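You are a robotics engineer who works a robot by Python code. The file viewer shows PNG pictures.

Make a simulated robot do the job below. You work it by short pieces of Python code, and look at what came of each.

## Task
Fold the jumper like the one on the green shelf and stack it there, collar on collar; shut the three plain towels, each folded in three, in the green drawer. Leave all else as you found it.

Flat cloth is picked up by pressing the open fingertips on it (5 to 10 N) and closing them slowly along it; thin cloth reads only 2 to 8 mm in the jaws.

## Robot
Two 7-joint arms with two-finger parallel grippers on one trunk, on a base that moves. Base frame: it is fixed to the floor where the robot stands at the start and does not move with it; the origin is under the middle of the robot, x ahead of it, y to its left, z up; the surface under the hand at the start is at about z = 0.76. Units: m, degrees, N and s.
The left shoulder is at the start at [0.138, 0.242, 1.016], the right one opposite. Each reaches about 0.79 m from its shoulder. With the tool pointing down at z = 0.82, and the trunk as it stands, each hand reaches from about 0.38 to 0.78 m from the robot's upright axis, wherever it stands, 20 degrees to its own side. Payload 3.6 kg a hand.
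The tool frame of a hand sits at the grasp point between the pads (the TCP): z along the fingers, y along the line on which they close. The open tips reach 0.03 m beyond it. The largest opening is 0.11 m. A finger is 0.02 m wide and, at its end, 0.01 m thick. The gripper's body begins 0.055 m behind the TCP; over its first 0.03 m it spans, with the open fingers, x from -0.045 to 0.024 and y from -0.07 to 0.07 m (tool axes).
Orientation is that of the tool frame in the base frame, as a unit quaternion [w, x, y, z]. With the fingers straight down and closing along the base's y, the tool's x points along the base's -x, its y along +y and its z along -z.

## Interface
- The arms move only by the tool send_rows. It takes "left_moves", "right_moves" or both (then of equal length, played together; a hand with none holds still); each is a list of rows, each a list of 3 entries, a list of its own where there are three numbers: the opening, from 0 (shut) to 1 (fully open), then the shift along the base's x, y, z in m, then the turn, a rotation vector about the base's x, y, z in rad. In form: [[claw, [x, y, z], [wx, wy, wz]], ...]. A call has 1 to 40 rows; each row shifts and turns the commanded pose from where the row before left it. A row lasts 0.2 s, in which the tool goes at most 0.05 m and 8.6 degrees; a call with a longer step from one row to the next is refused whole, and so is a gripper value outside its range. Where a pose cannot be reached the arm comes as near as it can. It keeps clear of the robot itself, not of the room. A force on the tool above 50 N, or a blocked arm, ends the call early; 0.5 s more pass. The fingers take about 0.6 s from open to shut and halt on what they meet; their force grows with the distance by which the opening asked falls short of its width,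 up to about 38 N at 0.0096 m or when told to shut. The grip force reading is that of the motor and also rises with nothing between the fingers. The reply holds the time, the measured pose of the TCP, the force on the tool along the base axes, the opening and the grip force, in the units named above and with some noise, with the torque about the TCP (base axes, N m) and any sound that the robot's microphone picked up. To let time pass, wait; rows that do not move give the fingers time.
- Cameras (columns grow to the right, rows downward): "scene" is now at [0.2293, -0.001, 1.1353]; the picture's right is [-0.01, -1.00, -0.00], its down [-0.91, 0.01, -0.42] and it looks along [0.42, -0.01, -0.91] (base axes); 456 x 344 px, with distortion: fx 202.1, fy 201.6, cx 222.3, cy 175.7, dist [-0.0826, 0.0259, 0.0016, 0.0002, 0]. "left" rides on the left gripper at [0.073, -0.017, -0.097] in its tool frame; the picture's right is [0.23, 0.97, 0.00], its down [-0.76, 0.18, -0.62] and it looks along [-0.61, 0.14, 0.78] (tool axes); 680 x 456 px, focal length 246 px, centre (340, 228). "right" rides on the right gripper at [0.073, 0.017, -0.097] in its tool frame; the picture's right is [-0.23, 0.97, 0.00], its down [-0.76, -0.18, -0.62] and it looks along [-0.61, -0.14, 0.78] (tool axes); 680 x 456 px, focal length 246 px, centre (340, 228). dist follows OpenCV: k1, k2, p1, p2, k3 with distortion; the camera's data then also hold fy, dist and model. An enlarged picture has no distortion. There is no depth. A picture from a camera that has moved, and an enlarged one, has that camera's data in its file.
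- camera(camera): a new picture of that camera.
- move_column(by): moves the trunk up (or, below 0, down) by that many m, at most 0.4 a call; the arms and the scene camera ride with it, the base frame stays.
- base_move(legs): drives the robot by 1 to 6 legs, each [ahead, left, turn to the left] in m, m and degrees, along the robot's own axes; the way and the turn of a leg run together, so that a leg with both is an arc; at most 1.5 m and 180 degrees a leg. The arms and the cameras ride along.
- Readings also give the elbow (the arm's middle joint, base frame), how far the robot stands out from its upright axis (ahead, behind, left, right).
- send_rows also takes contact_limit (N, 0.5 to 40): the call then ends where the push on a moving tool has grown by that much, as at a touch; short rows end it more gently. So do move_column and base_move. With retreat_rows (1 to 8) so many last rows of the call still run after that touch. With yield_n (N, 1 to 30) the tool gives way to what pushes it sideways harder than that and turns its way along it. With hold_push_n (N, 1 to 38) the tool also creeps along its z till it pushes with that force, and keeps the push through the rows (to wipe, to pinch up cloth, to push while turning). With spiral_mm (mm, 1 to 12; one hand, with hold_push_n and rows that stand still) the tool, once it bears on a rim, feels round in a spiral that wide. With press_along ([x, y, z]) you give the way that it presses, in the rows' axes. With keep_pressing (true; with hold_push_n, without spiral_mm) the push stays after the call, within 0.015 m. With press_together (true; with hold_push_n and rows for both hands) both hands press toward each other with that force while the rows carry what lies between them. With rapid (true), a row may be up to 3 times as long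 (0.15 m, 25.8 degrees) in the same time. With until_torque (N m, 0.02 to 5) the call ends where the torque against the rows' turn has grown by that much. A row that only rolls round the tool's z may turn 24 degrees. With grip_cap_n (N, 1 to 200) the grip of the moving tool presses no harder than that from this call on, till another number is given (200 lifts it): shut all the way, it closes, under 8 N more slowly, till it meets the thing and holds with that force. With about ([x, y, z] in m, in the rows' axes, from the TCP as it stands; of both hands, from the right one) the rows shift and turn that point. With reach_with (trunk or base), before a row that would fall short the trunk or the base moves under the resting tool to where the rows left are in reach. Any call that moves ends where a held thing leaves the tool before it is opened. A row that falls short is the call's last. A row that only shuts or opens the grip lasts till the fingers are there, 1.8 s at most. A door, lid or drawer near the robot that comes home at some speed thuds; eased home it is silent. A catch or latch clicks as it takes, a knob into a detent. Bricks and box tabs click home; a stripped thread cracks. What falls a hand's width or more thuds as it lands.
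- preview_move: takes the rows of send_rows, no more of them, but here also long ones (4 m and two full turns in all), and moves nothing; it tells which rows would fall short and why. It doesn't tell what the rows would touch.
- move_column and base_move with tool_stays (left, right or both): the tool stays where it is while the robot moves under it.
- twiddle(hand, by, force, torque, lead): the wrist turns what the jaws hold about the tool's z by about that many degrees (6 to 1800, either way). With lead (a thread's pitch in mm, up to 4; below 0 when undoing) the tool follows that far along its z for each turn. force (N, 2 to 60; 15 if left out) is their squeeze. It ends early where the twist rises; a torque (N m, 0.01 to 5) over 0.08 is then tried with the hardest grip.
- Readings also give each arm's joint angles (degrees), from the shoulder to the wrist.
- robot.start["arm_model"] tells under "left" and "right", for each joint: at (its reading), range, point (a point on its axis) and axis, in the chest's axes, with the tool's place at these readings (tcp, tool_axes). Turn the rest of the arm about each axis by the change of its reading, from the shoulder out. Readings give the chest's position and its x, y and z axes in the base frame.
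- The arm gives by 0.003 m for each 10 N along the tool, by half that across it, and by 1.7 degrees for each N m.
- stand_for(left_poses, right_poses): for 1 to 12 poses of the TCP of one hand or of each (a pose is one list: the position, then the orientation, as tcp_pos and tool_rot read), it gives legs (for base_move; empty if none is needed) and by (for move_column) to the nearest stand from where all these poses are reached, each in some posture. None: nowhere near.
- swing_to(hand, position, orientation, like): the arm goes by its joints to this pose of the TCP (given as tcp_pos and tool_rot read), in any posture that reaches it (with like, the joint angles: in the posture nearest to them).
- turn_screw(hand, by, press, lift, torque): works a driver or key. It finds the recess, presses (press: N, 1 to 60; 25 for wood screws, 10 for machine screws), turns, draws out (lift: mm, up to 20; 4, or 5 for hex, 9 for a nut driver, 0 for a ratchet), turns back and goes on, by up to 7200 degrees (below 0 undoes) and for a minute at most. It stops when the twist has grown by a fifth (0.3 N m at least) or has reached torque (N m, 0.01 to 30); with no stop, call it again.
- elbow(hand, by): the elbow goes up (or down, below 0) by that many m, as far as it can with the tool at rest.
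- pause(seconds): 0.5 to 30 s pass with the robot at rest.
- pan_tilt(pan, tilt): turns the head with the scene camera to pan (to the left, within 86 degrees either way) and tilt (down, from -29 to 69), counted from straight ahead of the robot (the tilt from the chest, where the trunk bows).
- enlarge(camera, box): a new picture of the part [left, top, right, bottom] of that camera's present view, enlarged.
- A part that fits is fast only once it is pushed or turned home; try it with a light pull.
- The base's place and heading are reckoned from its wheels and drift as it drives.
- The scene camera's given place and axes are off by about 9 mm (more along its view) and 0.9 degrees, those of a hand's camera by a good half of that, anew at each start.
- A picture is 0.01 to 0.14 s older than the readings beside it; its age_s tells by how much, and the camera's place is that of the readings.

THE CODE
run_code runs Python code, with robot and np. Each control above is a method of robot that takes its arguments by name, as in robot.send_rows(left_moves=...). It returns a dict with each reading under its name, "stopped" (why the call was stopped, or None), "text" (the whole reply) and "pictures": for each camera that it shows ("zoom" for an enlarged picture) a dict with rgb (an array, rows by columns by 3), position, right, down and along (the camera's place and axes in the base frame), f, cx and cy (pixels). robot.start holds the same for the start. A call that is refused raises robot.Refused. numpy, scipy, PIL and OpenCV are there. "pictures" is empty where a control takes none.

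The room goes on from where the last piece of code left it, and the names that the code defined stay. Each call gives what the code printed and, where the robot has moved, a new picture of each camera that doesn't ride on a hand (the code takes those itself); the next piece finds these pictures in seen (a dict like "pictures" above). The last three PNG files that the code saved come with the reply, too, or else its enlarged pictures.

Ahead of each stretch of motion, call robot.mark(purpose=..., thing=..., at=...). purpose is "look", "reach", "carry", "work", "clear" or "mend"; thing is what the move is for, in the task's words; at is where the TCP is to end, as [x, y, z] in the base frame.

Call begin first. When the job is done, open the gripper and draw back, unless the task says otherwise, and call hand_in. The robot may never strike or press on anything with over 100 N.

Request:
begin()

```text
The code runs in /workdir/runs/start0.
time: 0.0
left_tcp_pos: [0.3307, 0.1119, 0.7608]
left_tool_rot: [-0.004, -0.001, 1.0, 0.003]
left_wrist_force: [0.0, 0.0, 0.0]
left_torque: [0.0, 0.0, 0.0]
left_width: 0.11
left_grasp_force: 0.0
left_joint angles: [126.4, 24.6, -122.3, 143.8, 100.3, -74.2, 138.0]
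left_elbow: [0.4228, 0.3491, 1.088]
right_tcp_pos: [0.4737, -0.2462, 0.8065]
right_tool_rot: [-0.004, -0.004, 1.0, -0.001]
right_wrist_force: [0.0, 0.0, 0.0]
right_torque: [0.0, 0.0, 0.0]
right_width: 0.11
right_grasp_force: 0.0
right_joint angles: [103.8, 58.7, -87.4, 123.2, -128.5, 109.6, -151.3]
right_elbow: [0.324, -0.493, 1.0]
trunk travel left (down, up): [-0.136, 0.627]
robot x, y, heading: [0.0024, -0.0007, -0.1]
stands out: [0.53, 0.27, 0.42, 0.56]
chest position: [0.1196, -0.0002, 1.0229]
chest axes: [[0.9436, 0.0, -0.3311], [0.0, 1.0, 0.0001], [0.3311, -0.0001, 0.9436]]
head pan, tilt: [-0.8, 65.4]
at 0 s; pictures: scene
```

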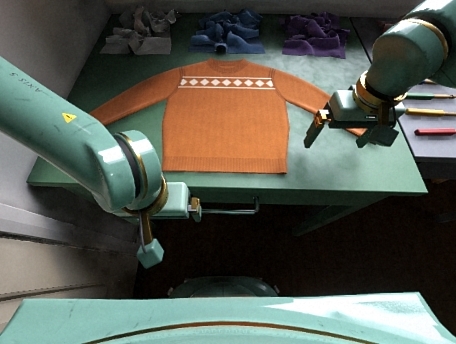

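```python
import numpy as np, cv2
from PIL import Image
print(robot.start.keys())
print(robot.start['text'])
print(robot.start['arm_model'])
def save(p,name,scale=1):
    im=Image.fromarray(p['rgb'])
    if scale!=1: im=im.resize((int(im.width*scale),int(im.height*scale)),Image.LANCZOS)
    im.save(name)
for c in ['scene','left','right']:
    r=robot.camera(camera=c)
    p=r['pictures'][c]
    print({k:v for k,v in p.items() if k!='rgb'})
    save(p,c+'.png',2 if c=='scene' else 1.3)
```

```text
dict_keys(['stopped', 'text', 'time', 'left_tcp_pos', 'left_tool_rot', 'left_wrist_force', 'left_torque', 'left_width', 'left_grasp_force', 'left_joint angles', 'left_elbow', 'right_tcp_pos', 'right_tool_rot', 'right_wrist_force', 'right_torque', 'right_width', 'right_grasp_force', 'right_joint angles', 'right_elbow', 'trunk travel left (down, up)', 'robot x, y, heading', 'stands out', 'chest position', 'chest axes', 'head pan, tilt', 'pictures', 'arm_model'])
time: 0.0
left_tcp_pos: [0.3307, 0.1119, 0.7608]
left_tool_rot: [-0.004, -0.001, 1.0, 0.003]
left_wrist_force: [0.0, 0.0, 0.0]
left_torque: [0.0, 0.0, 0.0]
left_width: 0.11
left_grasp_force: 0.0
left_joint angles: [126.4, 24.6, -122.3, 143.8, 100.3, -74.2, 138.0]
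left_elbow: [0.4228, 0.3491, 1.088]
right_tcp_pos: [0.4737, -0.2462, 0.8065]
right_tool_rot: [-0.004, -0.004, 1.0, -0.001]
right_wrist_force: [0.0, 0.0, 0.0]
right_torque: [0.0, 0.0, 0.0]
right_width: 0.11
right_grasp_force: 0.0
right_joint angles: [103.8, 58.7, -87.4, 123.2, -128.5, 109.6, -151.3]
right_elbow: [0.324, -0.493, 1.0]
trunk travel left (down, up): [-0.136, 0.627]
robot x, y, heading: [0.0024, -0.0007, -0.1]
stands out: [0.53, 0.27, 0.42, 0.56]
chest position: [0.1196, -0.0002, 1.0229]
chest axes: [[0.9436, 0.0, -0.3311], [0.0, 1.0, 0.0001], [0.3311, -0.0001, 0.9436]]
head pan, tilt: [-0.8, 65.4]
{'left': {'at': [126.35, 24.58, -122.29, 143.81, 100.3, -74.24, 138.04], 'range': [[-66.0, 170.0], [-23.0, 147.0], [-147.0, 147.0], [2.0, 144.0], [-164.0, 164.0], [-164.0, 164.0], [-172.0, 172.0]], 'point': [[0.0192, 0.1738, 0.0001], [0.0192, 0.2418, 0.0001], [0.0878, 0.2807, 0.0506], [0.2651, 0.3492, 0.1619], [0.2701, 0.2655, 0.1138], [0.2237, 0.1108, 0.003], [0.2415, 0.1112, -0.0491]], 'axis': [[0.0, -1.0, 0.0001], [-0.5933, 0.0001, 0.805], [-0.732, -0.416, -0.5395], [0.3226, 0.4858, -0.8124], [0.2365, 0.7897, 0.5661], [-0.7125, 0.639, 0.2898], [-0.3233, -0.0069, 0.9463]], 'slides': [False, False, False, False, False, False, False], 'tcp': [0.2852, 0.1121, -0.1768], 'tool_axes': [[-0.9463, -0.0024, -0.3234], [-0.0045, 1.0, 0.0058], [0.3233, 0.0069, -0.9463]]}, 'right': {'at': [103.84, 58.71, -87.44, 123.18, -128.46, 109.56, -151.3], 'range': [[-66.0, 170.0], [-23.0, 147.0], [-147.0, 147.0], [2.0, 144.0], [-164.0, 164.0], [-164.0, 164.0], [-172.0, 172.0]], 'point': [[0.0192, -0.1736, 0.0001], [0.0192, -0.2416, 0.0001], [0.0664, -0.3216, 0.0118], [0.2004, -0.4931, 0.0462], [0.2634, -0.4226, 0.0661], [0.3435, -0.246, 0.0934], [0.3613, -0.246, 0.0414]], 'axis': [[0.0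, -1.0, 0.0001], [0.24, -0.0001, -0.9708], [0.5041, -0.8546, 0.1247], [-0.2767, -0.0231, 0.9607], [0.4089, 0.9019, 0.1394], [-0.2361, 0.756, -0.6105], [0.3236, -0.0014, -0.9462]], 'slides': [False, False, False, False, False, False, False], 'tcp': [0.405, -0.2462, -0.0864], 'tool_axes': [[-0.9462, -0.0067, -0.3236], [-0.0059, 1.0, -0.0035], [0.3236, -0.0014, -0.9462]]}}
{'position': array([ 2.2930e-01, -1.0000e-03,  1.1353e+00]), 'right': array([-1.370e-02, -9.999e-01, -1.000e-04]), 'down': array([-0.9096,  0.0125, -0.4152]), 'along': array([ 0.4152, -0.0056, -0.9097]), 'f': 202.1, 'cx': 222.3, 'cy': 175.7, 'fy': 201.6, 'dist': array([-0.0826,  0.0259,  0.0016,  0.0002,  0.    ]), 'model': 'radial', 'age_s': 0.045}
{'position': array([0.2578, 0.0937, 0.8591]), 'right': array([-0.2304,  0.9731,  0.0079]), 'down': array([0.7663, 0.1764, 0.6179]), 'along': array([ 0.5998,  0.1484, -0.7863]), 'f': 245.8, 'cx': 340.0, 'cy': 228.0, 'age_s': 0.037}
{'position': array([ 0.4016, -0.2298,  0.9051]), 'right': array([ 0.2196,  0.9756, -0.004 ]), 'down': array([ 0.768 , -0.1704,  0.6174]), 'along': array([ 0.6016, -0.1387, -0.7867]), 'f': 245.8, 'cx': 340.0, 'cy': 228.0, 'age_s': 0.034}
at 0 s; pictures: scene.png, left.png, right.png
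```

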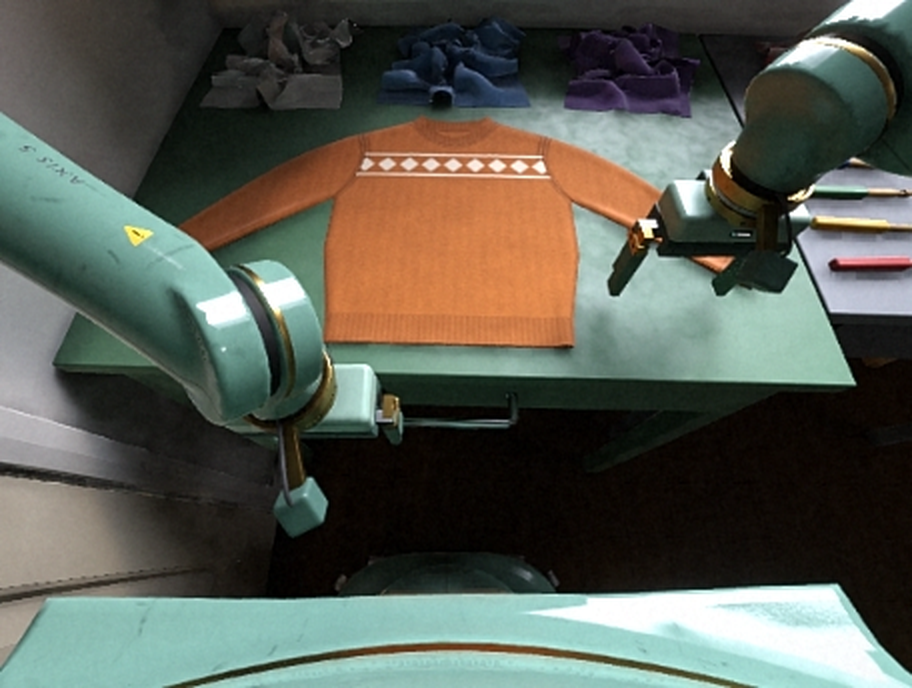

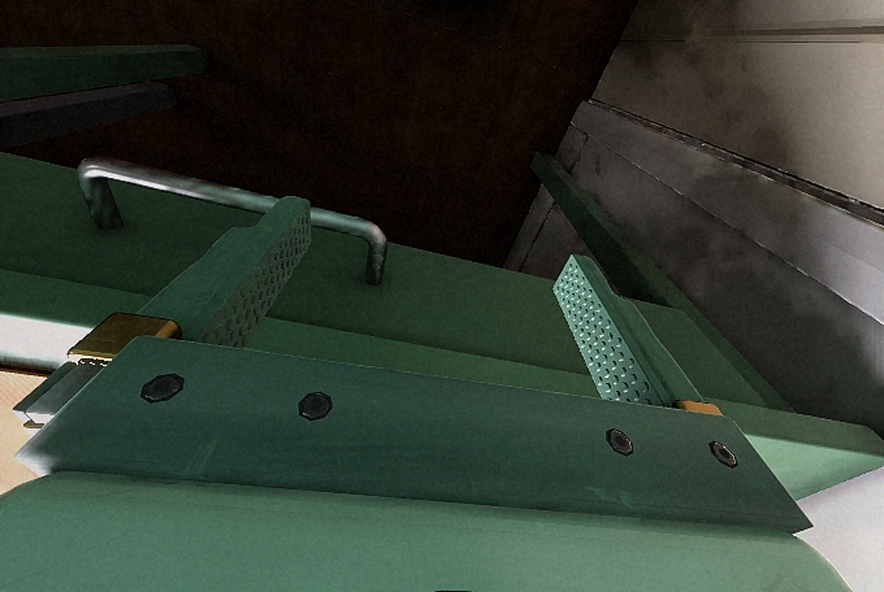

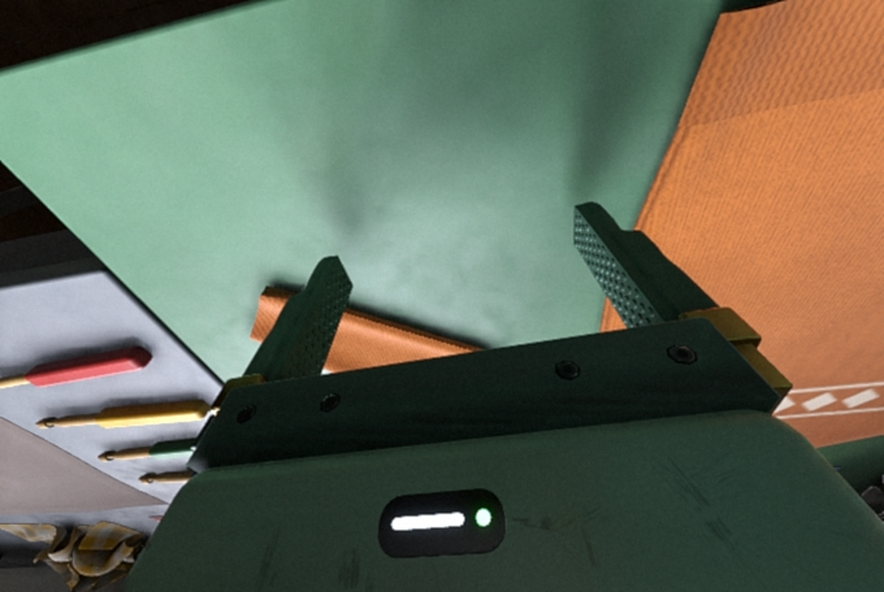

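```python
r=robot.enlarge(camera='scene',box=[90,0,240,75]); save(r['pictures']['zoom'],'z1.png'); print({k:v for k,v in r['pictures']['zoom'].items() if k!='rgb'}, r['pictures']['zoom']['rgb'].shape)
r=robot.enlarge(camera='scene',box=[240,0,390,75]); save(r['pictures']['zoom'],'z2.png')
r=robot.enlarge(camera='scene',box=[140,45,320,190]); save(r['pictures']['zoom'],'z3.png')
S0=robot.camera(camera='scene')['pictures']['scene']
```

```text
{'position': array([ 2.2930e-01, -1.0000e-03,  1.1353e+00]), 'right': array([-1.370e-02, -9.999e-01, -1.000e-04]), 'down': array([-0.9096,  0.0125, -0.4152]), 'along': array([ 0.4152, -0.0056, -0.9097]), 'f': 573.9, 'cx': 402.9, 'cy': 544.7, 'age_s': 0.045} (347, 456, 3)
at 0 s; pictures: z1.png, z2.png, z3.png
```

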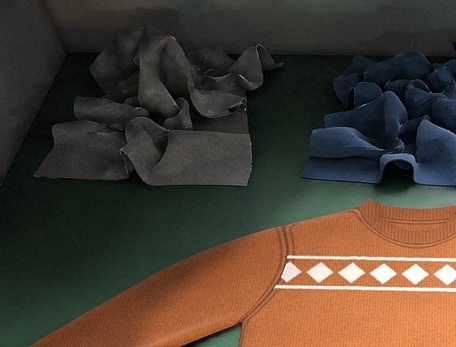

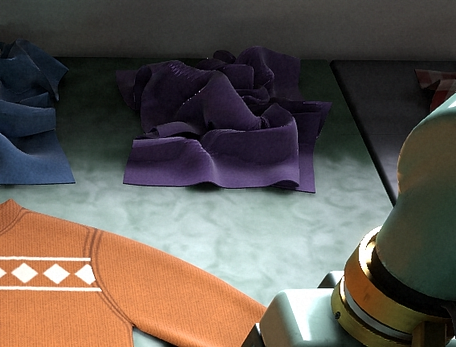

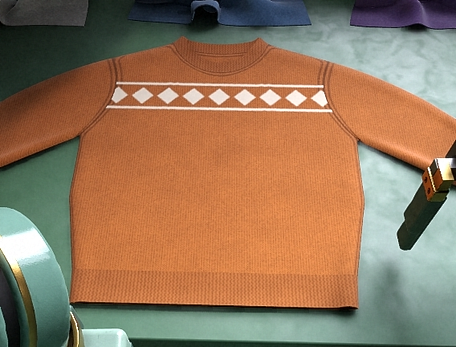

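```python
robot.mark(purpose='look',thing='green shelf',at=[0.4737,-0.2462,0.8065])
r=robot.pan_tilt(pan=-40,tilt=25)
print(r['text'])
p=robot.camera(camera='scene')['pictures']['scene']; S1=p
save(p,'s.png',2)
```

```text
time: 1.5
left_tcp_pos: [0.3307, 0.1119, 0.7608]
left_tool_rot: [-0.004, -0.001, 1.0, 0.003]
left_wrist_force: [0.0, -0.1, 0.0]
left_torque: [0.01, 0.0, 0.0]
left_width: 0.11
left_grasp_force: 0.1
left_joint angles: [126.4, 24.6, -122.3, 143.8, 100.3, -74.2, 138.0]
left_elbow: [0.4228, 0.3491, 1.088]
right_tcp_pos: [0.4737, -0.2462, 0.8065]
right_tool_rot: [-0.004, -0.004, 1.0, -0.001]
right_wrist_force: [0.0, 0.1, 0.0]
right_torque: [-0.01, 0.0, 0.0]
right_width: 0.11
right_grasp_force: 0.1
right_joint angles: [103.8, 58.7, -87.4, 123.2, -128.5, 109.6, -151.3]
right_elbow: [0.324, -0.493, 1.0]
trunk travel left (down, up): [-0.136, 0.627]
robot x, y, heading: [0.0024, -0.0007, -0.1]
stands out: [0.53, 0.27, 0.42, 0.56]
chest position: [0.1196, -0.0002, 1.0229]
chest axes: [[0.9436, 0.0, -0.3311], [0.0, 1.0, 0.0001], [0.3311, -0.0001, 0.9436]]
head pan, tilt: [-40.0, 25.1]
at 1 s; pictures: scene, s.png
```

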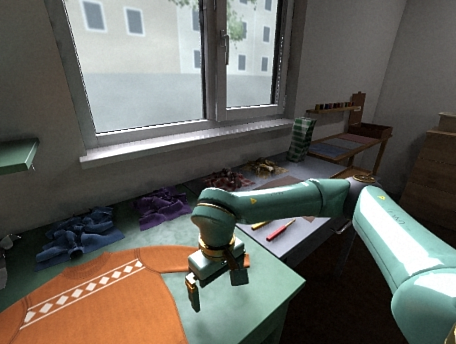

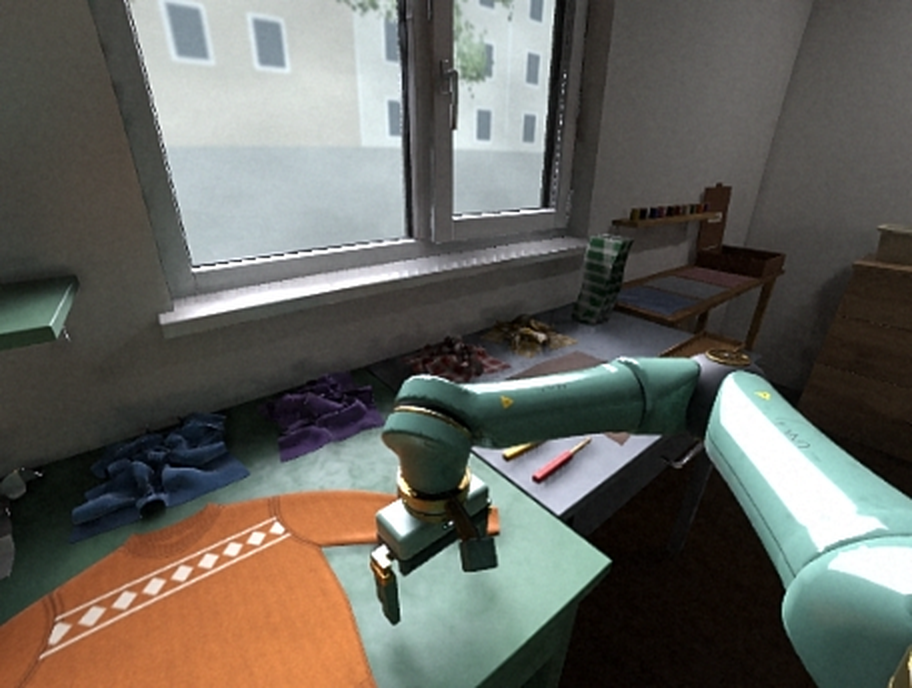

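```python
r=robot.pan_tilt(pan=14,tilt=28)
p=robot.camera(camera='scene')['pictures']['scene']; S2=p
print({k:v for k,v in p.items() if k!='rgb'})
save(p,'s.png',2)
```

```text
{'position': array([0.2633, 0.0248, 1.1921]), 'right': array([ 2.428e-01, -9.701e-01, -2.000e-04]), 'down': array([-0.4567, -0.1141, -0.8823]), 'along': array([ 0.8558,  0.2143, -0.4708]), 'f': 202.1, 'cx': 222.3, 'cy': 175.7, 'fy': 201.6, 'dist': array([-0.0826,  0.0259,  0.0016,  0.0002,  0.    ]), 'model': 'radial', 'age_s': 0.044}
at 3 s; pictures: scene, s.png
```

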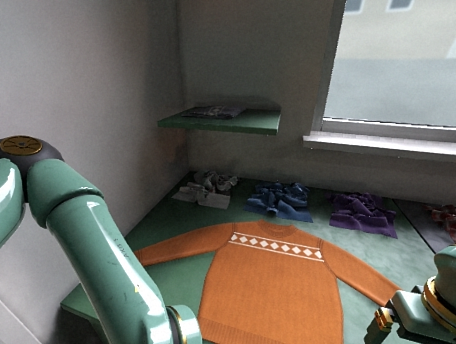

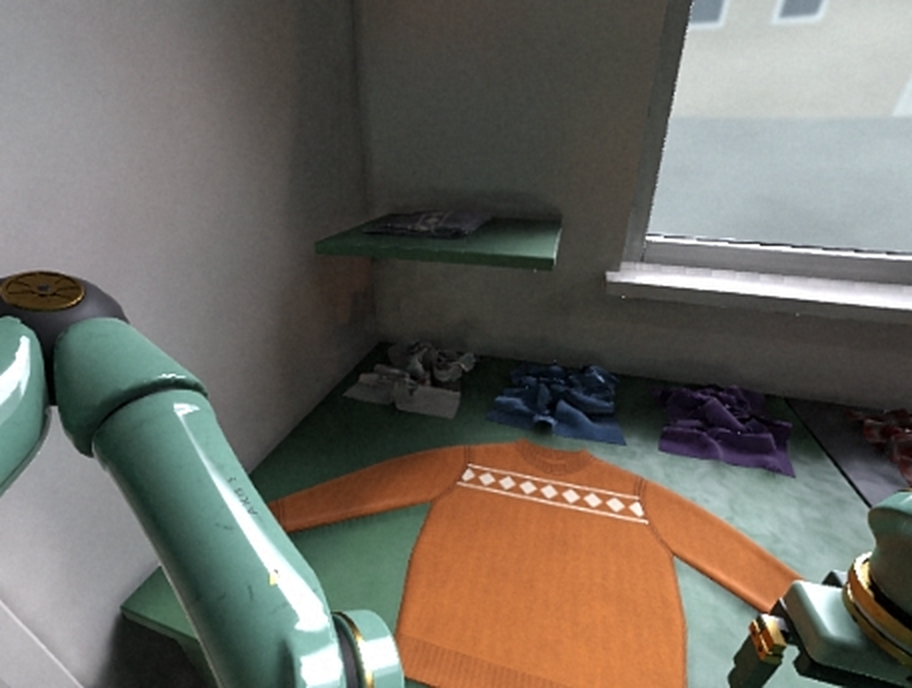

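```python
def bright(rgb,g=0.55,gain=1.0):
    return (np.clip((rgb/255.0*gain),0,1)**g*255).astype(np.uint8)
def zoom(box,name,cam='scene',g=1.0,scale=2,gain=1.0):
    r=robot.enlarge(camera=cam,box=box); p=r['pictures']['zoom']
    im=Image.fromarray(bright(p['rgb'],g,gain)); im=im.resize((int(im.width*scale),int(im.height*scale)),Image.BICUBIC); im.save(name)
    return p
Z1=zoom([178,87,254,144],'z1.png',g=0.6,gain=1.8)
Z2=zoom([150,70,290,175],'z2.png',g=0.6,gain=1.5)
```

```text
at 3 s; pictures: z1.png, z2.png
```

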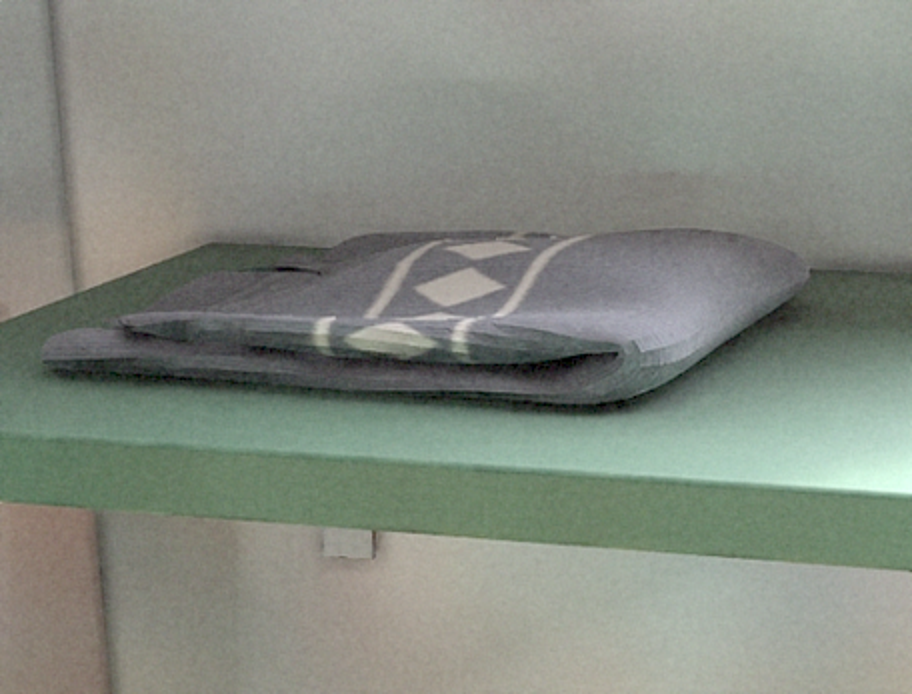

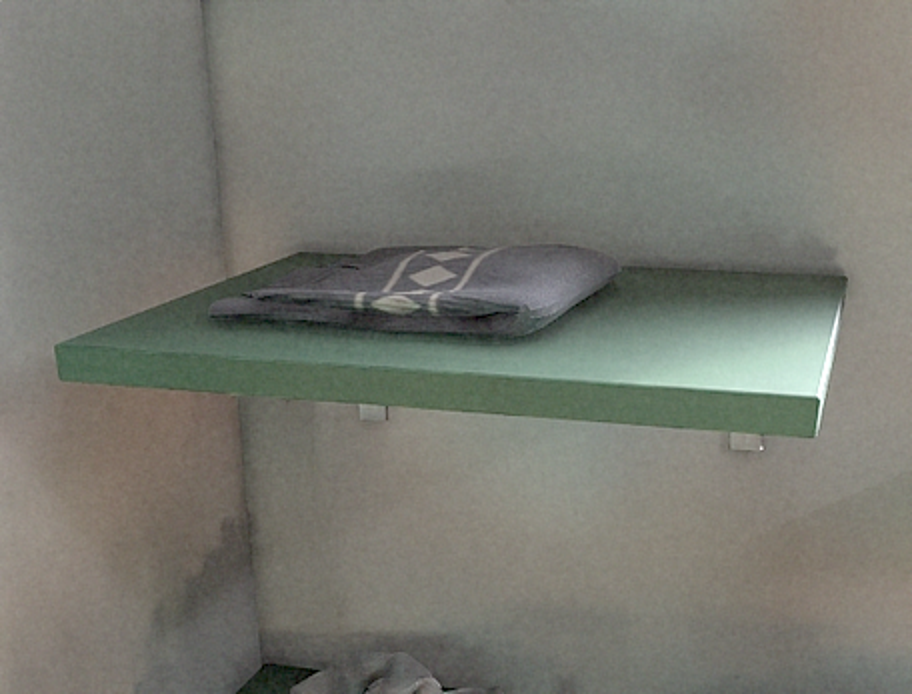

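```python
def ray(p,u,v):
    fy=p.get('fy',p['f'])
    if 'dist' in p and p['dist'] is not None:
        K=np.array([[p['f'],0,p['cx']],[0,fy,p['cy']],[0,0,1]])
        x,y=cv2.undistortPoints(np.array([[[u,v]]],float),K,np.array(p['dist'],float))[0,0]
    else:
        x,y=(u-p['cx'])/p['f'],(v-p['cy'])/fy
    d=x*np.array(p['right'])+y*np.array(p['down'])+np.array(p['along'])
    return np.array(p['position']),d/np.linalg.norm(d)
def onz(p,u,v,z=0.76):
    o,d=ray(p,u,v); return o+d*(z-o[2])/d[2]
def onx(p,u,v,x):
    o,d=ray(p,u,v); return o+d*(x-o[0])/d[0]
def proj(p,P):
    P=np.asarray(P,float); Q=P-np.array(p['position'])
    z=Q@np.array(p['along']); x=Q@np.array(p['right'])/z; y=Q@np.array(p['down'])/z
    if 'dist' in p and p['dist'] is not None:
        k1,k2,p1,p2,k3=p['dist']; r2=x*x+y*y; k=1+k1*r2+k2*r2*r2+k3*r2**3
        x,y=x*k+2*p1*x*y+p2*(r2+2*x*x), y*k+p1*(r2+2*y*y)+2*p2*x*y
    u=p['f']*x+p['cx']; v=p.get('fy',p['f'])*y+p['cy']
    u=np.where(z>0.01,u,-1e4); v=np.where(z>0.01,v,-1e4)
    return np.stack([u,v],-1)
def tri(obs):
    A=np.zeros((3,3)); b=np.zeros(3)
    for p,u,v in obs:
        o,d=ray(p,u,v); M=np.eye(3)-np.outer(d,d); A+=M; b+=M@o
    X=np.linalg.solve(A,b)
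    return X,[round(float(np.linalg.norm(np.cross(X-ray(p,u,v)[0],ray(p,u,v)[1]))),4) for p,u,v in obs]
def top(ps,name,xr=(0.3,1.15),yr=(-0.65,0.65),z=0.76,res=0.00125,g=0.7,gain=1.2,grid=0.05,pts=None):
    if isinstance(ps,dict): ps=[ps]
    H=int(round((xr[1]-xr[0])/res)); W=int(round((yr[1]-yr[0])/res))
    X=xr[1]-(np.arange(H)+.5)*res; Y=yr[1]-(np.arange(W)+.5)*res
    P=np.stack(list(np.meshgrid(X,Y,indexing='ij'))+[np.full((H,W),z)],-1)
    out=np.zeros((H,W,3),np.uint8)
    for p in ps:
        uv=proj(p,P).astype(np.float32); h,w=p['rgb'].shape[:2]
        im=cv2.remap(np.ascontiguousarray(p['rgb']),uv[...,0],uv[...,1],cv2.INTER_CUBIC)
        m=(uv[...,0]>=0)&(uv[...,0]<=w-1)&(uv[...,1]>=0)&(uv[...,1]<=h-1)
        out[m]=im[m]
    raw=out.copy()
    out=bright(out,g,gain).copy()
    if grid:
        ov=out.copy()
        for x in np.arange(np.ceil(xr[0]/grid)*grid,xr[1],grid):
            r=int((xr[1]-x)/res); cv2.line(ov,(0,r),(W,r),(255,255,0),1)
        for y in np.arange(np.ceil(yr[0]/grid)*grid,yr[1],grid):
            c=int((yr[1]-y)/res); cv2.line(ov,(c,0),(c,H),(255,255,0),1)
        out=cv2.addWeighted(ov,0.25,out,0.75,0)
        for x in np.arange(np.ceil(xr[0]/grid)*grid,xr[1],grid):
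            r=int((xr[1]-x)/res); cv2.putText(out,'%.2f'%x,(0,r+4),0,0.38,(255,255,255),1,cv2.LINE_AA)
        for y in np.arange(np.ceil(yr[0]/grid)*grid,yr[1],grid):
            c=int((yr[1]-y)/res); cv2.putText(out,'%.2f'%y,(c-16,10),0,0.35,(255,255,255),1,cv2.LINE_AA)
    if pts is not None:
        for q in pts: cv2.circle(out,(int((yr[1]-q[1])/res),int((xr[1]-q[0])/res)),4,(255,0,0),1)
    if name: Image.fromarray(out).save(name)
    return raw
top(S0,'t0.png'); top(S2,'t2.png')
# triangulate few points
print(tri([(S0,574/2,347/2),(S0,574/2,347/2+0.01)]) if False else '')
print(tri([(S0,530/2,107/2),(S2,626/2,444/2),(S1,248/2,476/2)]))
print(tri([(S0,690/2,116/2),(S2,795/2,476/2)]))
print(tri([(S0,855/2,385/2),(S1,610/2,562/2)]))
print(tri([(S0,53/2,364/2),(S2,121/2,606/2)]))
```

```text
(array([ 0.82209118, -0.14045609,  0.7473495 ]), [0.0028, 0.0042, 0.002])
(array([ 0.83135413, -0.4084693 ,  0.72874531]), [0.0012, 0.0012])
(array([ 0.35950225, -0.43136946,  0.75988598]), [0.0026, 0.0026])
(array([0.41088494, 0.4515756 , 0.72514185]), [0.0043, 0.0043])
at 3 s; pictures: t0.png, t2.png
```

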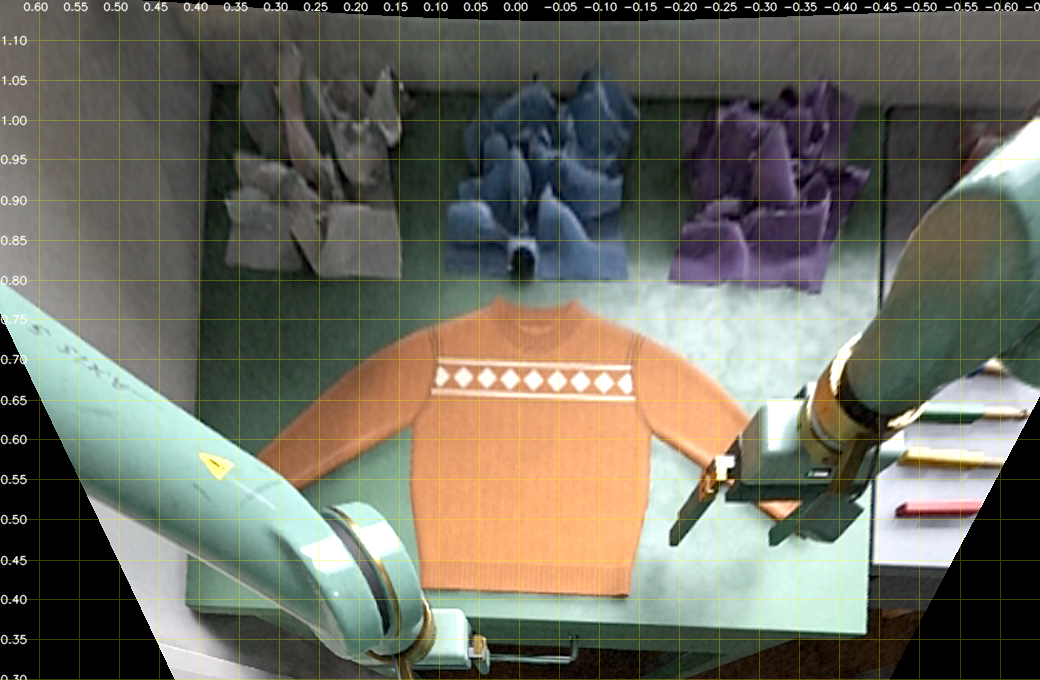

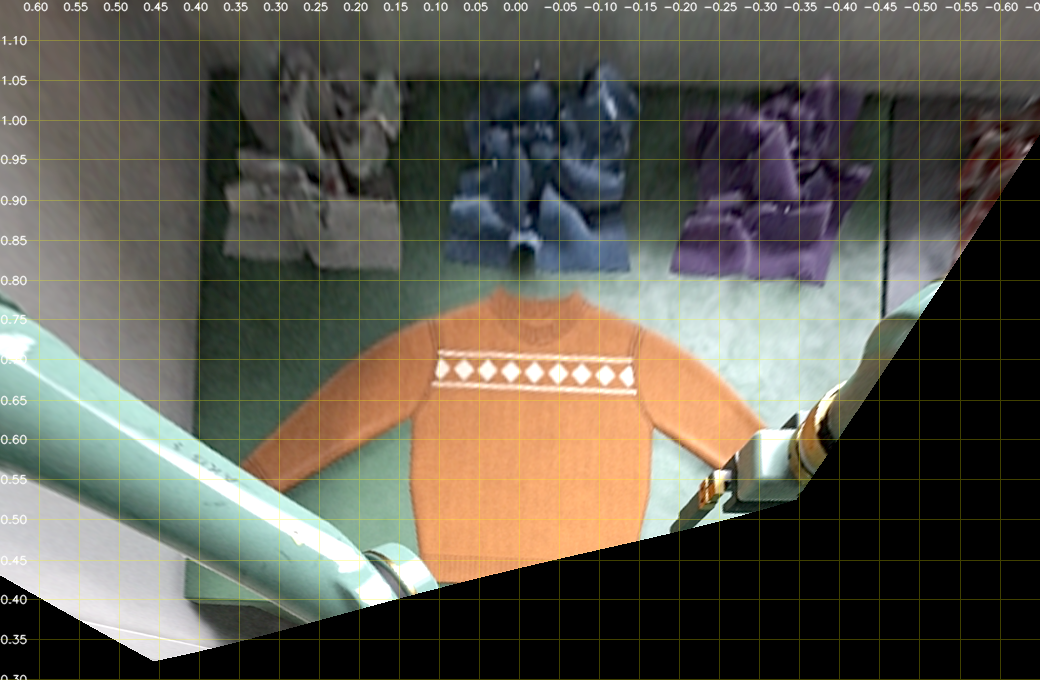

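```python
print('shelf right far',tri([(S1,77/2,277/2),(S2,562/2,216/2)]))
print('shelf right near',tri([(S1,48/2,326/2),(S2,555/2,259/2)]))
for z in [1.03,1.05,1.07]:
    print(z,[np.round(onz(Z2,u/2,v/2,z),3) for u,v in [(56,346),(818,397),(847,277),(300,252)]])
# floor / wall line in S0
for uv in [(280,500),(272,560),(268,596)]:
    print('floor',onz(S0,uv[0]/2,uv[1]/2,0))
Image.fromarray(bright(S0['rgb'],0.45,1.5)).resize((1368,1032),Image.BICUBIC).save('s.png')
Image.fromarray(bright(S2['rgb'],0.6,1.5)).resize((1368,1032),Image.BICUBIC).save('s2.png')
```

```text
shelf right far (array([ 1.08292036, -0.00208057,  1.05582974]), [0.0084, 0.0084])
shelf right near (array([0.78422264, 0.01106263, 1.05673877]), [0.0005, 0.0005])
1.03 [array([0.901, 0.422, 1.03 ]), array([0.893, 0.011, 1.03 ]), array([ 1.225, -0.006,  1.03 ]), array([1.233, 0.404, 1.03 ])]
1.05 [array([0.822, 0.373, 1.05 ]), array([0.815, 0.012, 1.05 ]), array([ 1.106, -0.002,  1.05 ]), array([1.113, 0.357, 1.05 ])]
1.07 [array([0.743, 0.324, 1.07 ]), array([0.738, 0.014, 1.07 ]), array([0.988, 0.002, 1.07 ]), array([0.993, 0.311, 1.07 ])]
floor [0.31285167 0.44173132 0.        ]
floor [0.1648255  0.44289477 0.        ]
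floor [0.08234098 0.44178954 0.        ]
at 3 s; pictures: s.png, s2.png
```

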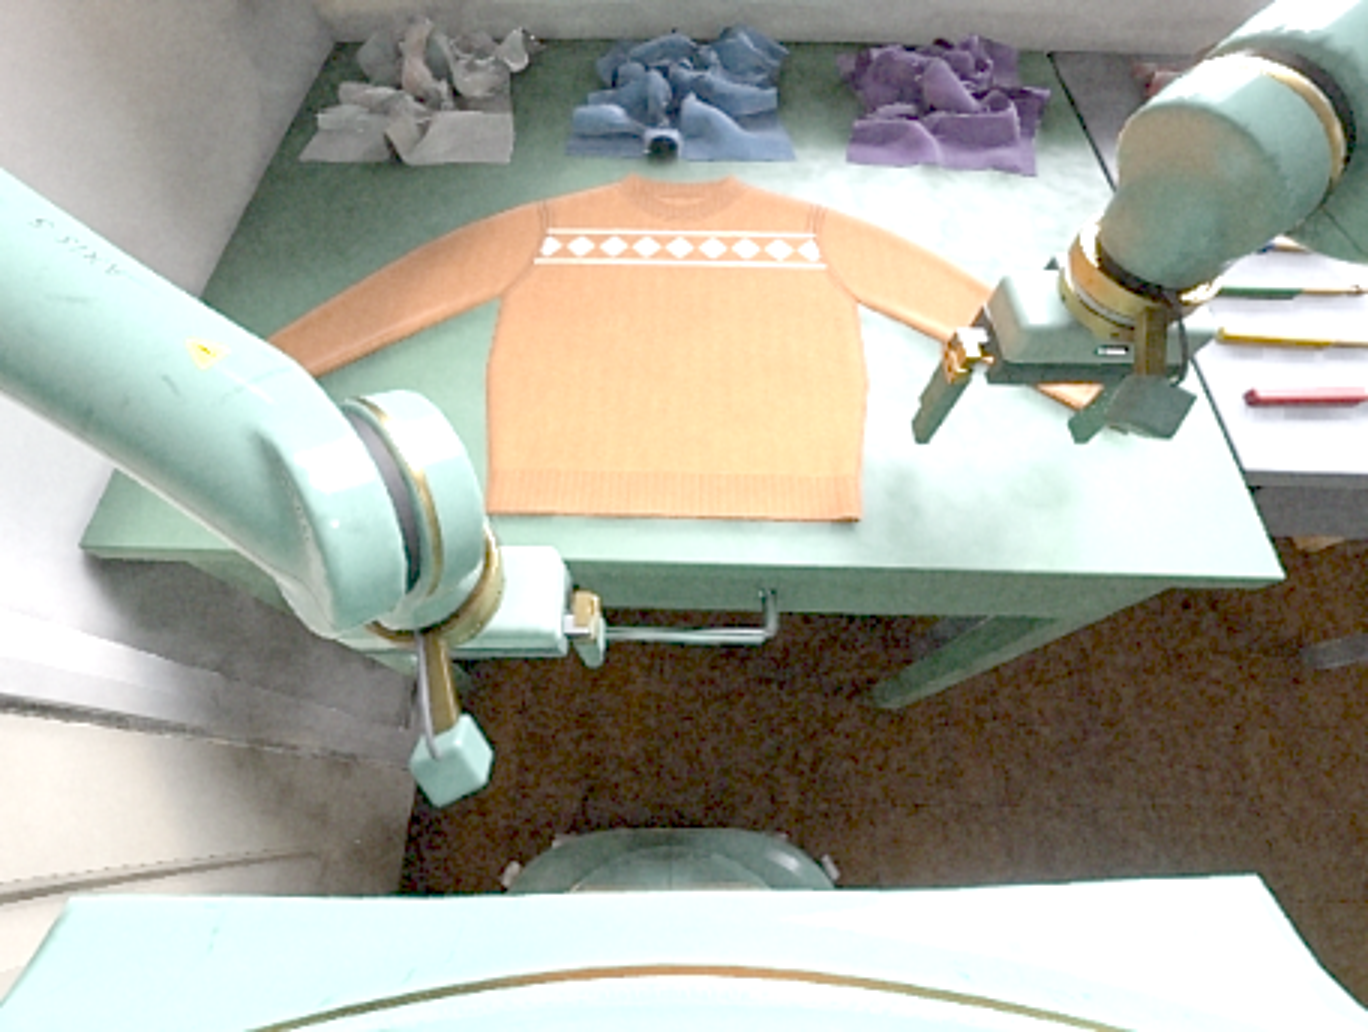

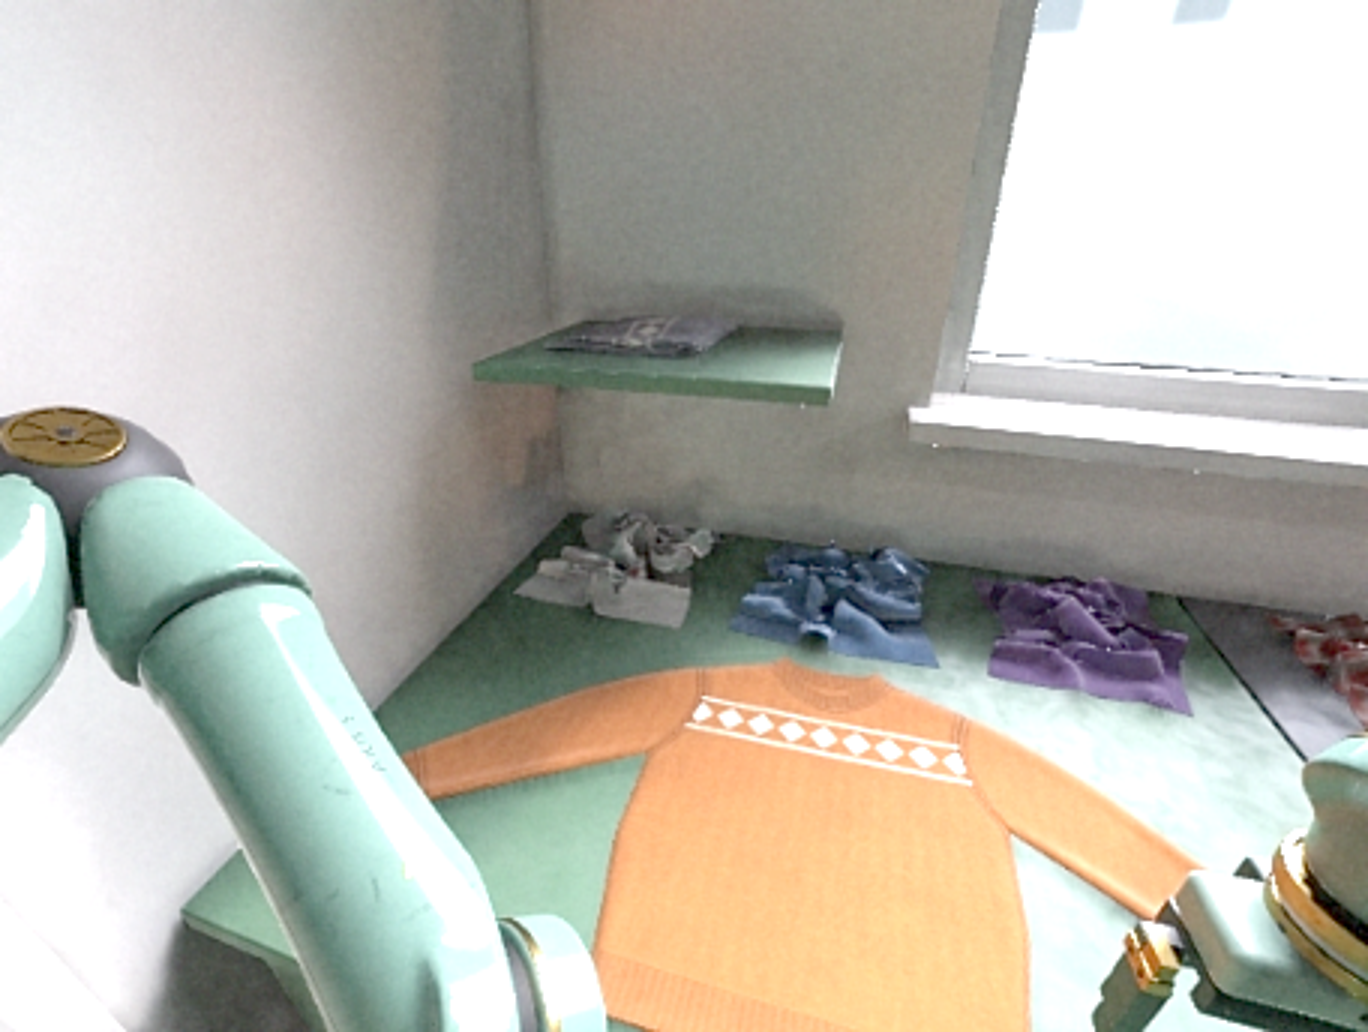

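```python
L0=robot.camera(camera='left')['pictures']['left']; R0=robot.camera(camera='right')['pictures']['right']
print('handle right bend',tri([(S0,771/3,635/3),(L0,90/1.3,167/1.3)]))
print('handle right root',tri([(S0,765/3,594/3),(L0,108/1.3,222/1.3)]))
print('hem right corner',tri([(S0,860/3,520/3),(R0,721/1.3,13/1.3)]))
from scipy.spatial.transform import Rotation as Rot
AM=robot.start['arm_model']
def fk_chest(hand,q):
    m=AM[hand]; R=np.eye(3); t=np.zeros(3); pts=[]
    for i in range(7):
        a=np.array(m['axis'][i]); a=a/np.linalg.norm(a); p=np.array(m['point'][i])
        pts.append(R@p+t)
        Ri=Rot.from_rotvec(a*np.radians(q[i]-m['at'][i])).as_matrix()
        t=R@(p-Ri@p)+t; R=R@Ri
    return R@np.array(m['tcp'])+t, R@np.array(m['tool_axes']).T, np.array(pts)
def fk(hand,q,r):
    C=np.array(r['chest axes']).T; c=np.array(r['chest position'])
    p,R,pts=fk_chest(hand,q); return C@p+c, C@R, pts@C.T+c
for h in ['left','right']:
    print(fk(h,robot.start[h+'_joint angles'],robot.start))
r=robot.preview_move(left_moves=[[1,[0.2,0.1,0.1],[0,0,0]]])
print(r)
```

```text
handle right bend (array([ 0.34949844, -0.08209163,  0.67564253]), [0.0035, 0.0035])
handle right root (array([ 0.37978694, -0.07885714,  0.68233349]), [0.0027, 0.0027])
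hem right corner (array([ 0.41006824, -0.13656714,  0.75715885]), [0.0044, 0.0044])
(array([0.3304081 , 0.11191014, 0.7617944 ]), array([[-1.00000939, -0.0025189 , -0.00782124],
       [-0.00255486,  1.00000148,  0.00662781],
       [ 0.00772624,  0.00669648, -0.9999786 ]]), array([[0.13775023, 0.17359999, 1.01665462],
       [0.13775022, 0.24159999, 1.01666142],
       [0.21916696, 0.28052467, 1.04167073],
       [0.42325547, 0.34908889, 1.0881629 ],
       [0.41213379, 0.26538977, 1.0410984 ],
       [0.33182625, 0.11066185, 0.95181731],
       [0.33139583, 0.11104687, 0.89676187]]))
(array([ 0.47306518, -0.24632298,  0.80722318]), array([[-0.99997738, -0.00686857, -0.00792911],
       [-0.00680854,  0.99999911, -0.00150715],
       [ 0.00793   , -0.00144982, -0.99997821]]), array([[ 0.13775023, -0.17380001,  1.01661988],
       [ 0.13775023, -0.24180001,  1.01661308],
       [ 0.18617269, -0.32179269,  1.01198215],
       [ 0.32402759, -0.49327243,  0.9999787 ],
       [ 0.3900287 , -0.42274141,  0.99792595],
       [ 0.47456391, -0.24610262,  0.9972451 ],
       [ 0.47414326, -0.24610851,  0.94228432]]))
{'stopped': None, 'text': 'every row is in reach', 'every row is in reach': '', 'pictures': {}}
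at 3 s; pictures: scene
```

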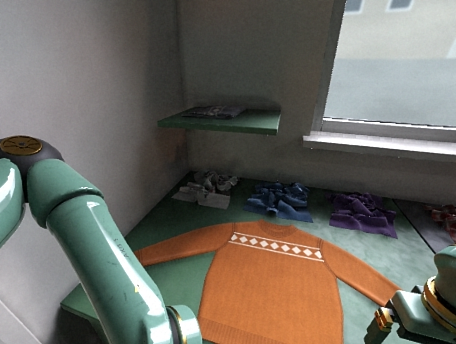

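```python
def st(r,full=False):
    ks=['stopped','time']
    for h in ['left','right']:
        ks+=[h+'_tcp_pos',h+'_tool_rot',h+'_wrist_force',h+'_width',h+'_grasp_force',h+'_joint angles',h+'_elbow']
    ks+=['robot x, y, heading','stands out','chest position','trunk travel left (down, up)']
    global LAST
    LAST=r
    if full: print(r['text'])
    else:
        print('stop:',r['stopped'],'t',r['time'],'base',r.get('robot x, y, heading'),'out',r.get('stands out'),'chest',r.get('chest position'))
        for h in ['left','right']:
            print(' ',h,r[h+'_tcp_pos'],r[h+'_tool_rot'],'F',r[h+'_wrist_force'],'w',r[h+'_width'],'g',r[h+'_grasp_force'],'q',r[h+'_joint angles'],'el',r[h+'_elbow'])
        known=set(robot.start.keys())
        ex={k:v for k,v in r.items() if k not in known}
        if ex: print('  extra',ex)
robot.mark(purpose='look',thing='folded jumper on the green shelf',at=[0.45,-0.40,1.15])
r=robot.base_move(legs=[[-0.02,-0.15,0]]); st(r)
if not r['stopped']:
    r=robot.move_column(by=0.36); st(r,True)
S3=robot.camera(camera='scene')['pictures']['scene']; save(S3,'s.png',2)
```

```text
stop: None t 4.6 base [-0.0189, -0.1501, 0.2] out [0.53, 0.29, 0.42, 0.56] chest [0.1001, -0.1502, 1.0227]
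  left [0.3108, -0.0384, 0.7612] [-0.004, -0.002, 1.0, 0.003] F [-0.2, 0.1, 0.2] w 0.11 g 0.0 q [126.4, 24.5, -122.2, 143.8, 100.5, -74.2, 138.0] el [0.403, 0.1982, 1.0881]
  right [0.4544, -0.3961, 0.8064] [-0.004, -0.004, 1.0, -0.001] F [0.1, 0.4, 0.0] w 0.11 g 0.1 q [103.8, 58.7, -87.4, 123.1, -128.4, 109.5, -151.3] el [0.3051, -0.644, 0.9998]
time: 9.5
left_tcp_pos: [0.3111, -0.0379, 1.1206]
left_tool_rot: [-0.005, -0.002, 1.0, 0.003]
left_wrist_force: [-0.1, 0.4, 0.1]
left_torque: [-0.04, -0.01, -0.01]
left_width: 0.11
left_grasp_force: 0.1
left_joint angles: [115.4, 22.9, -130.6, 123.5, 111.0, -62.5, 108.1]
left_elbow: [0.2889, 0.1921, 1.4831]
right_tcp_pos: [0.4549, -0.3959, 1.1656]
right_tool_rot: [-0.005, -0.004, 1.0, -0.002]
right_wrist_force: [0.3, 0.3, -0.1]
right_torque: [-0.04, 0.03, 0.0]
right_width: 0.11
right_grasp_force: 0.0
right_joint angles: [97.1, 45.5, -102.2, 95.9, -116.8, 98.4, -160.7]
right_elbow: [0.2501, -0.5939, 1.3978]
trunk travel left (down, up): [-0.496, 0.267]
robot x, y, heading: [-0.0189, -0.1498, 0.2]
stands out: [0.53, 0.29, 0.41, 0.52]
chest position: [-0.0083, -0.1504, 1.3815]
chest axes: [[0.9996, 0.0009, -0.03], [-0.0009, 1.0, -0.0001], [0.03, 0.0002, 0.9996]]
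head pan, tilt: [14.1, 28.0]
at 9 s; pictures: scene, s.png
```

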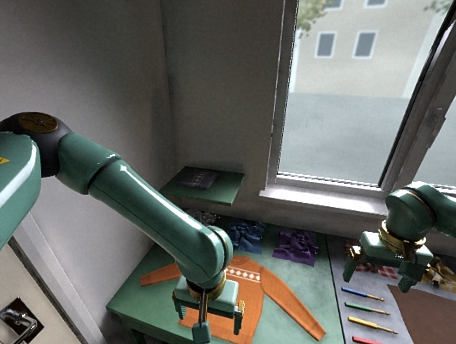

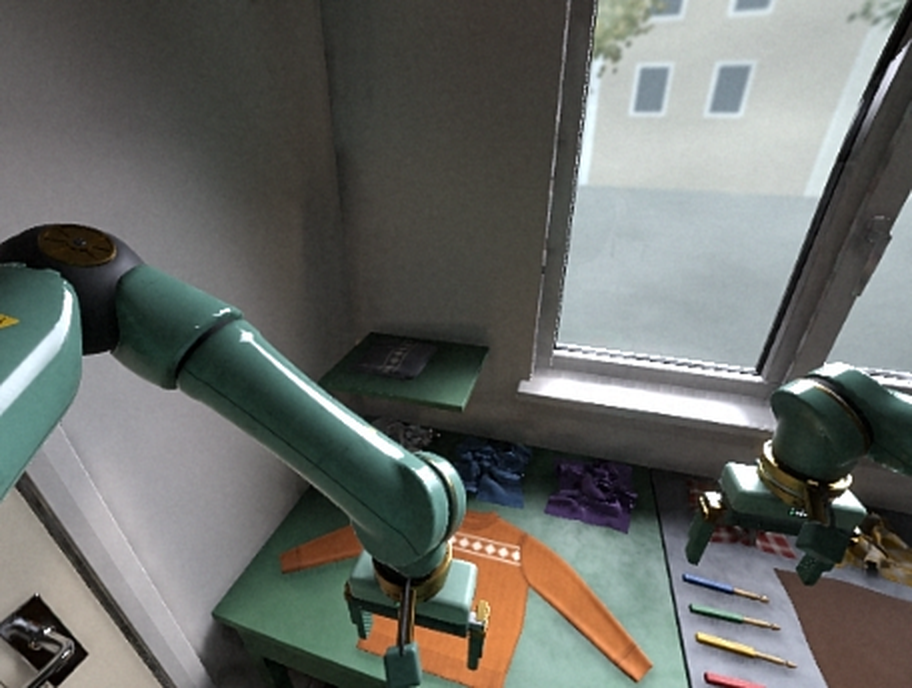

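```python
def zavg(box,n=6,cam='scene'):
    acc=None
    for i in range(n):
        p=robot.enlarge(camera=cam,box=box)['pictures']['zoom']
        acc=p['rgb'].astype(float) if acc is None else acc+p['rgb']
    p=dict(p); p['rgb']=(acc/n).round().astype(np.uint8); p['flt']=acc/n
    return p
def show(p,name,g=0.7,gain=1.0,scale=2):
    a=p.get('flt',p['rgb'])
    im=Image.fromarray(bright(a,g,gain)); im.resize((int(im.width*scale),int(im.height*scale)),Image.BICUBIC).save(name)
Z3=zavg([165,152,235,205]); show(Z3,'z1.png',0.7,3.0)
Z4=zavg([150,140,260,222]); show(Z4,'z2.png',0.7,2.0)
top(Z3,'t.png',xr=(0.74,1.1),yr=(-0.02,0.42),z=1.075,res=0.0005,g=0.7,gain=3)
```

```text
at 9 s; pictures: z1.png, z2.png, t.png
```

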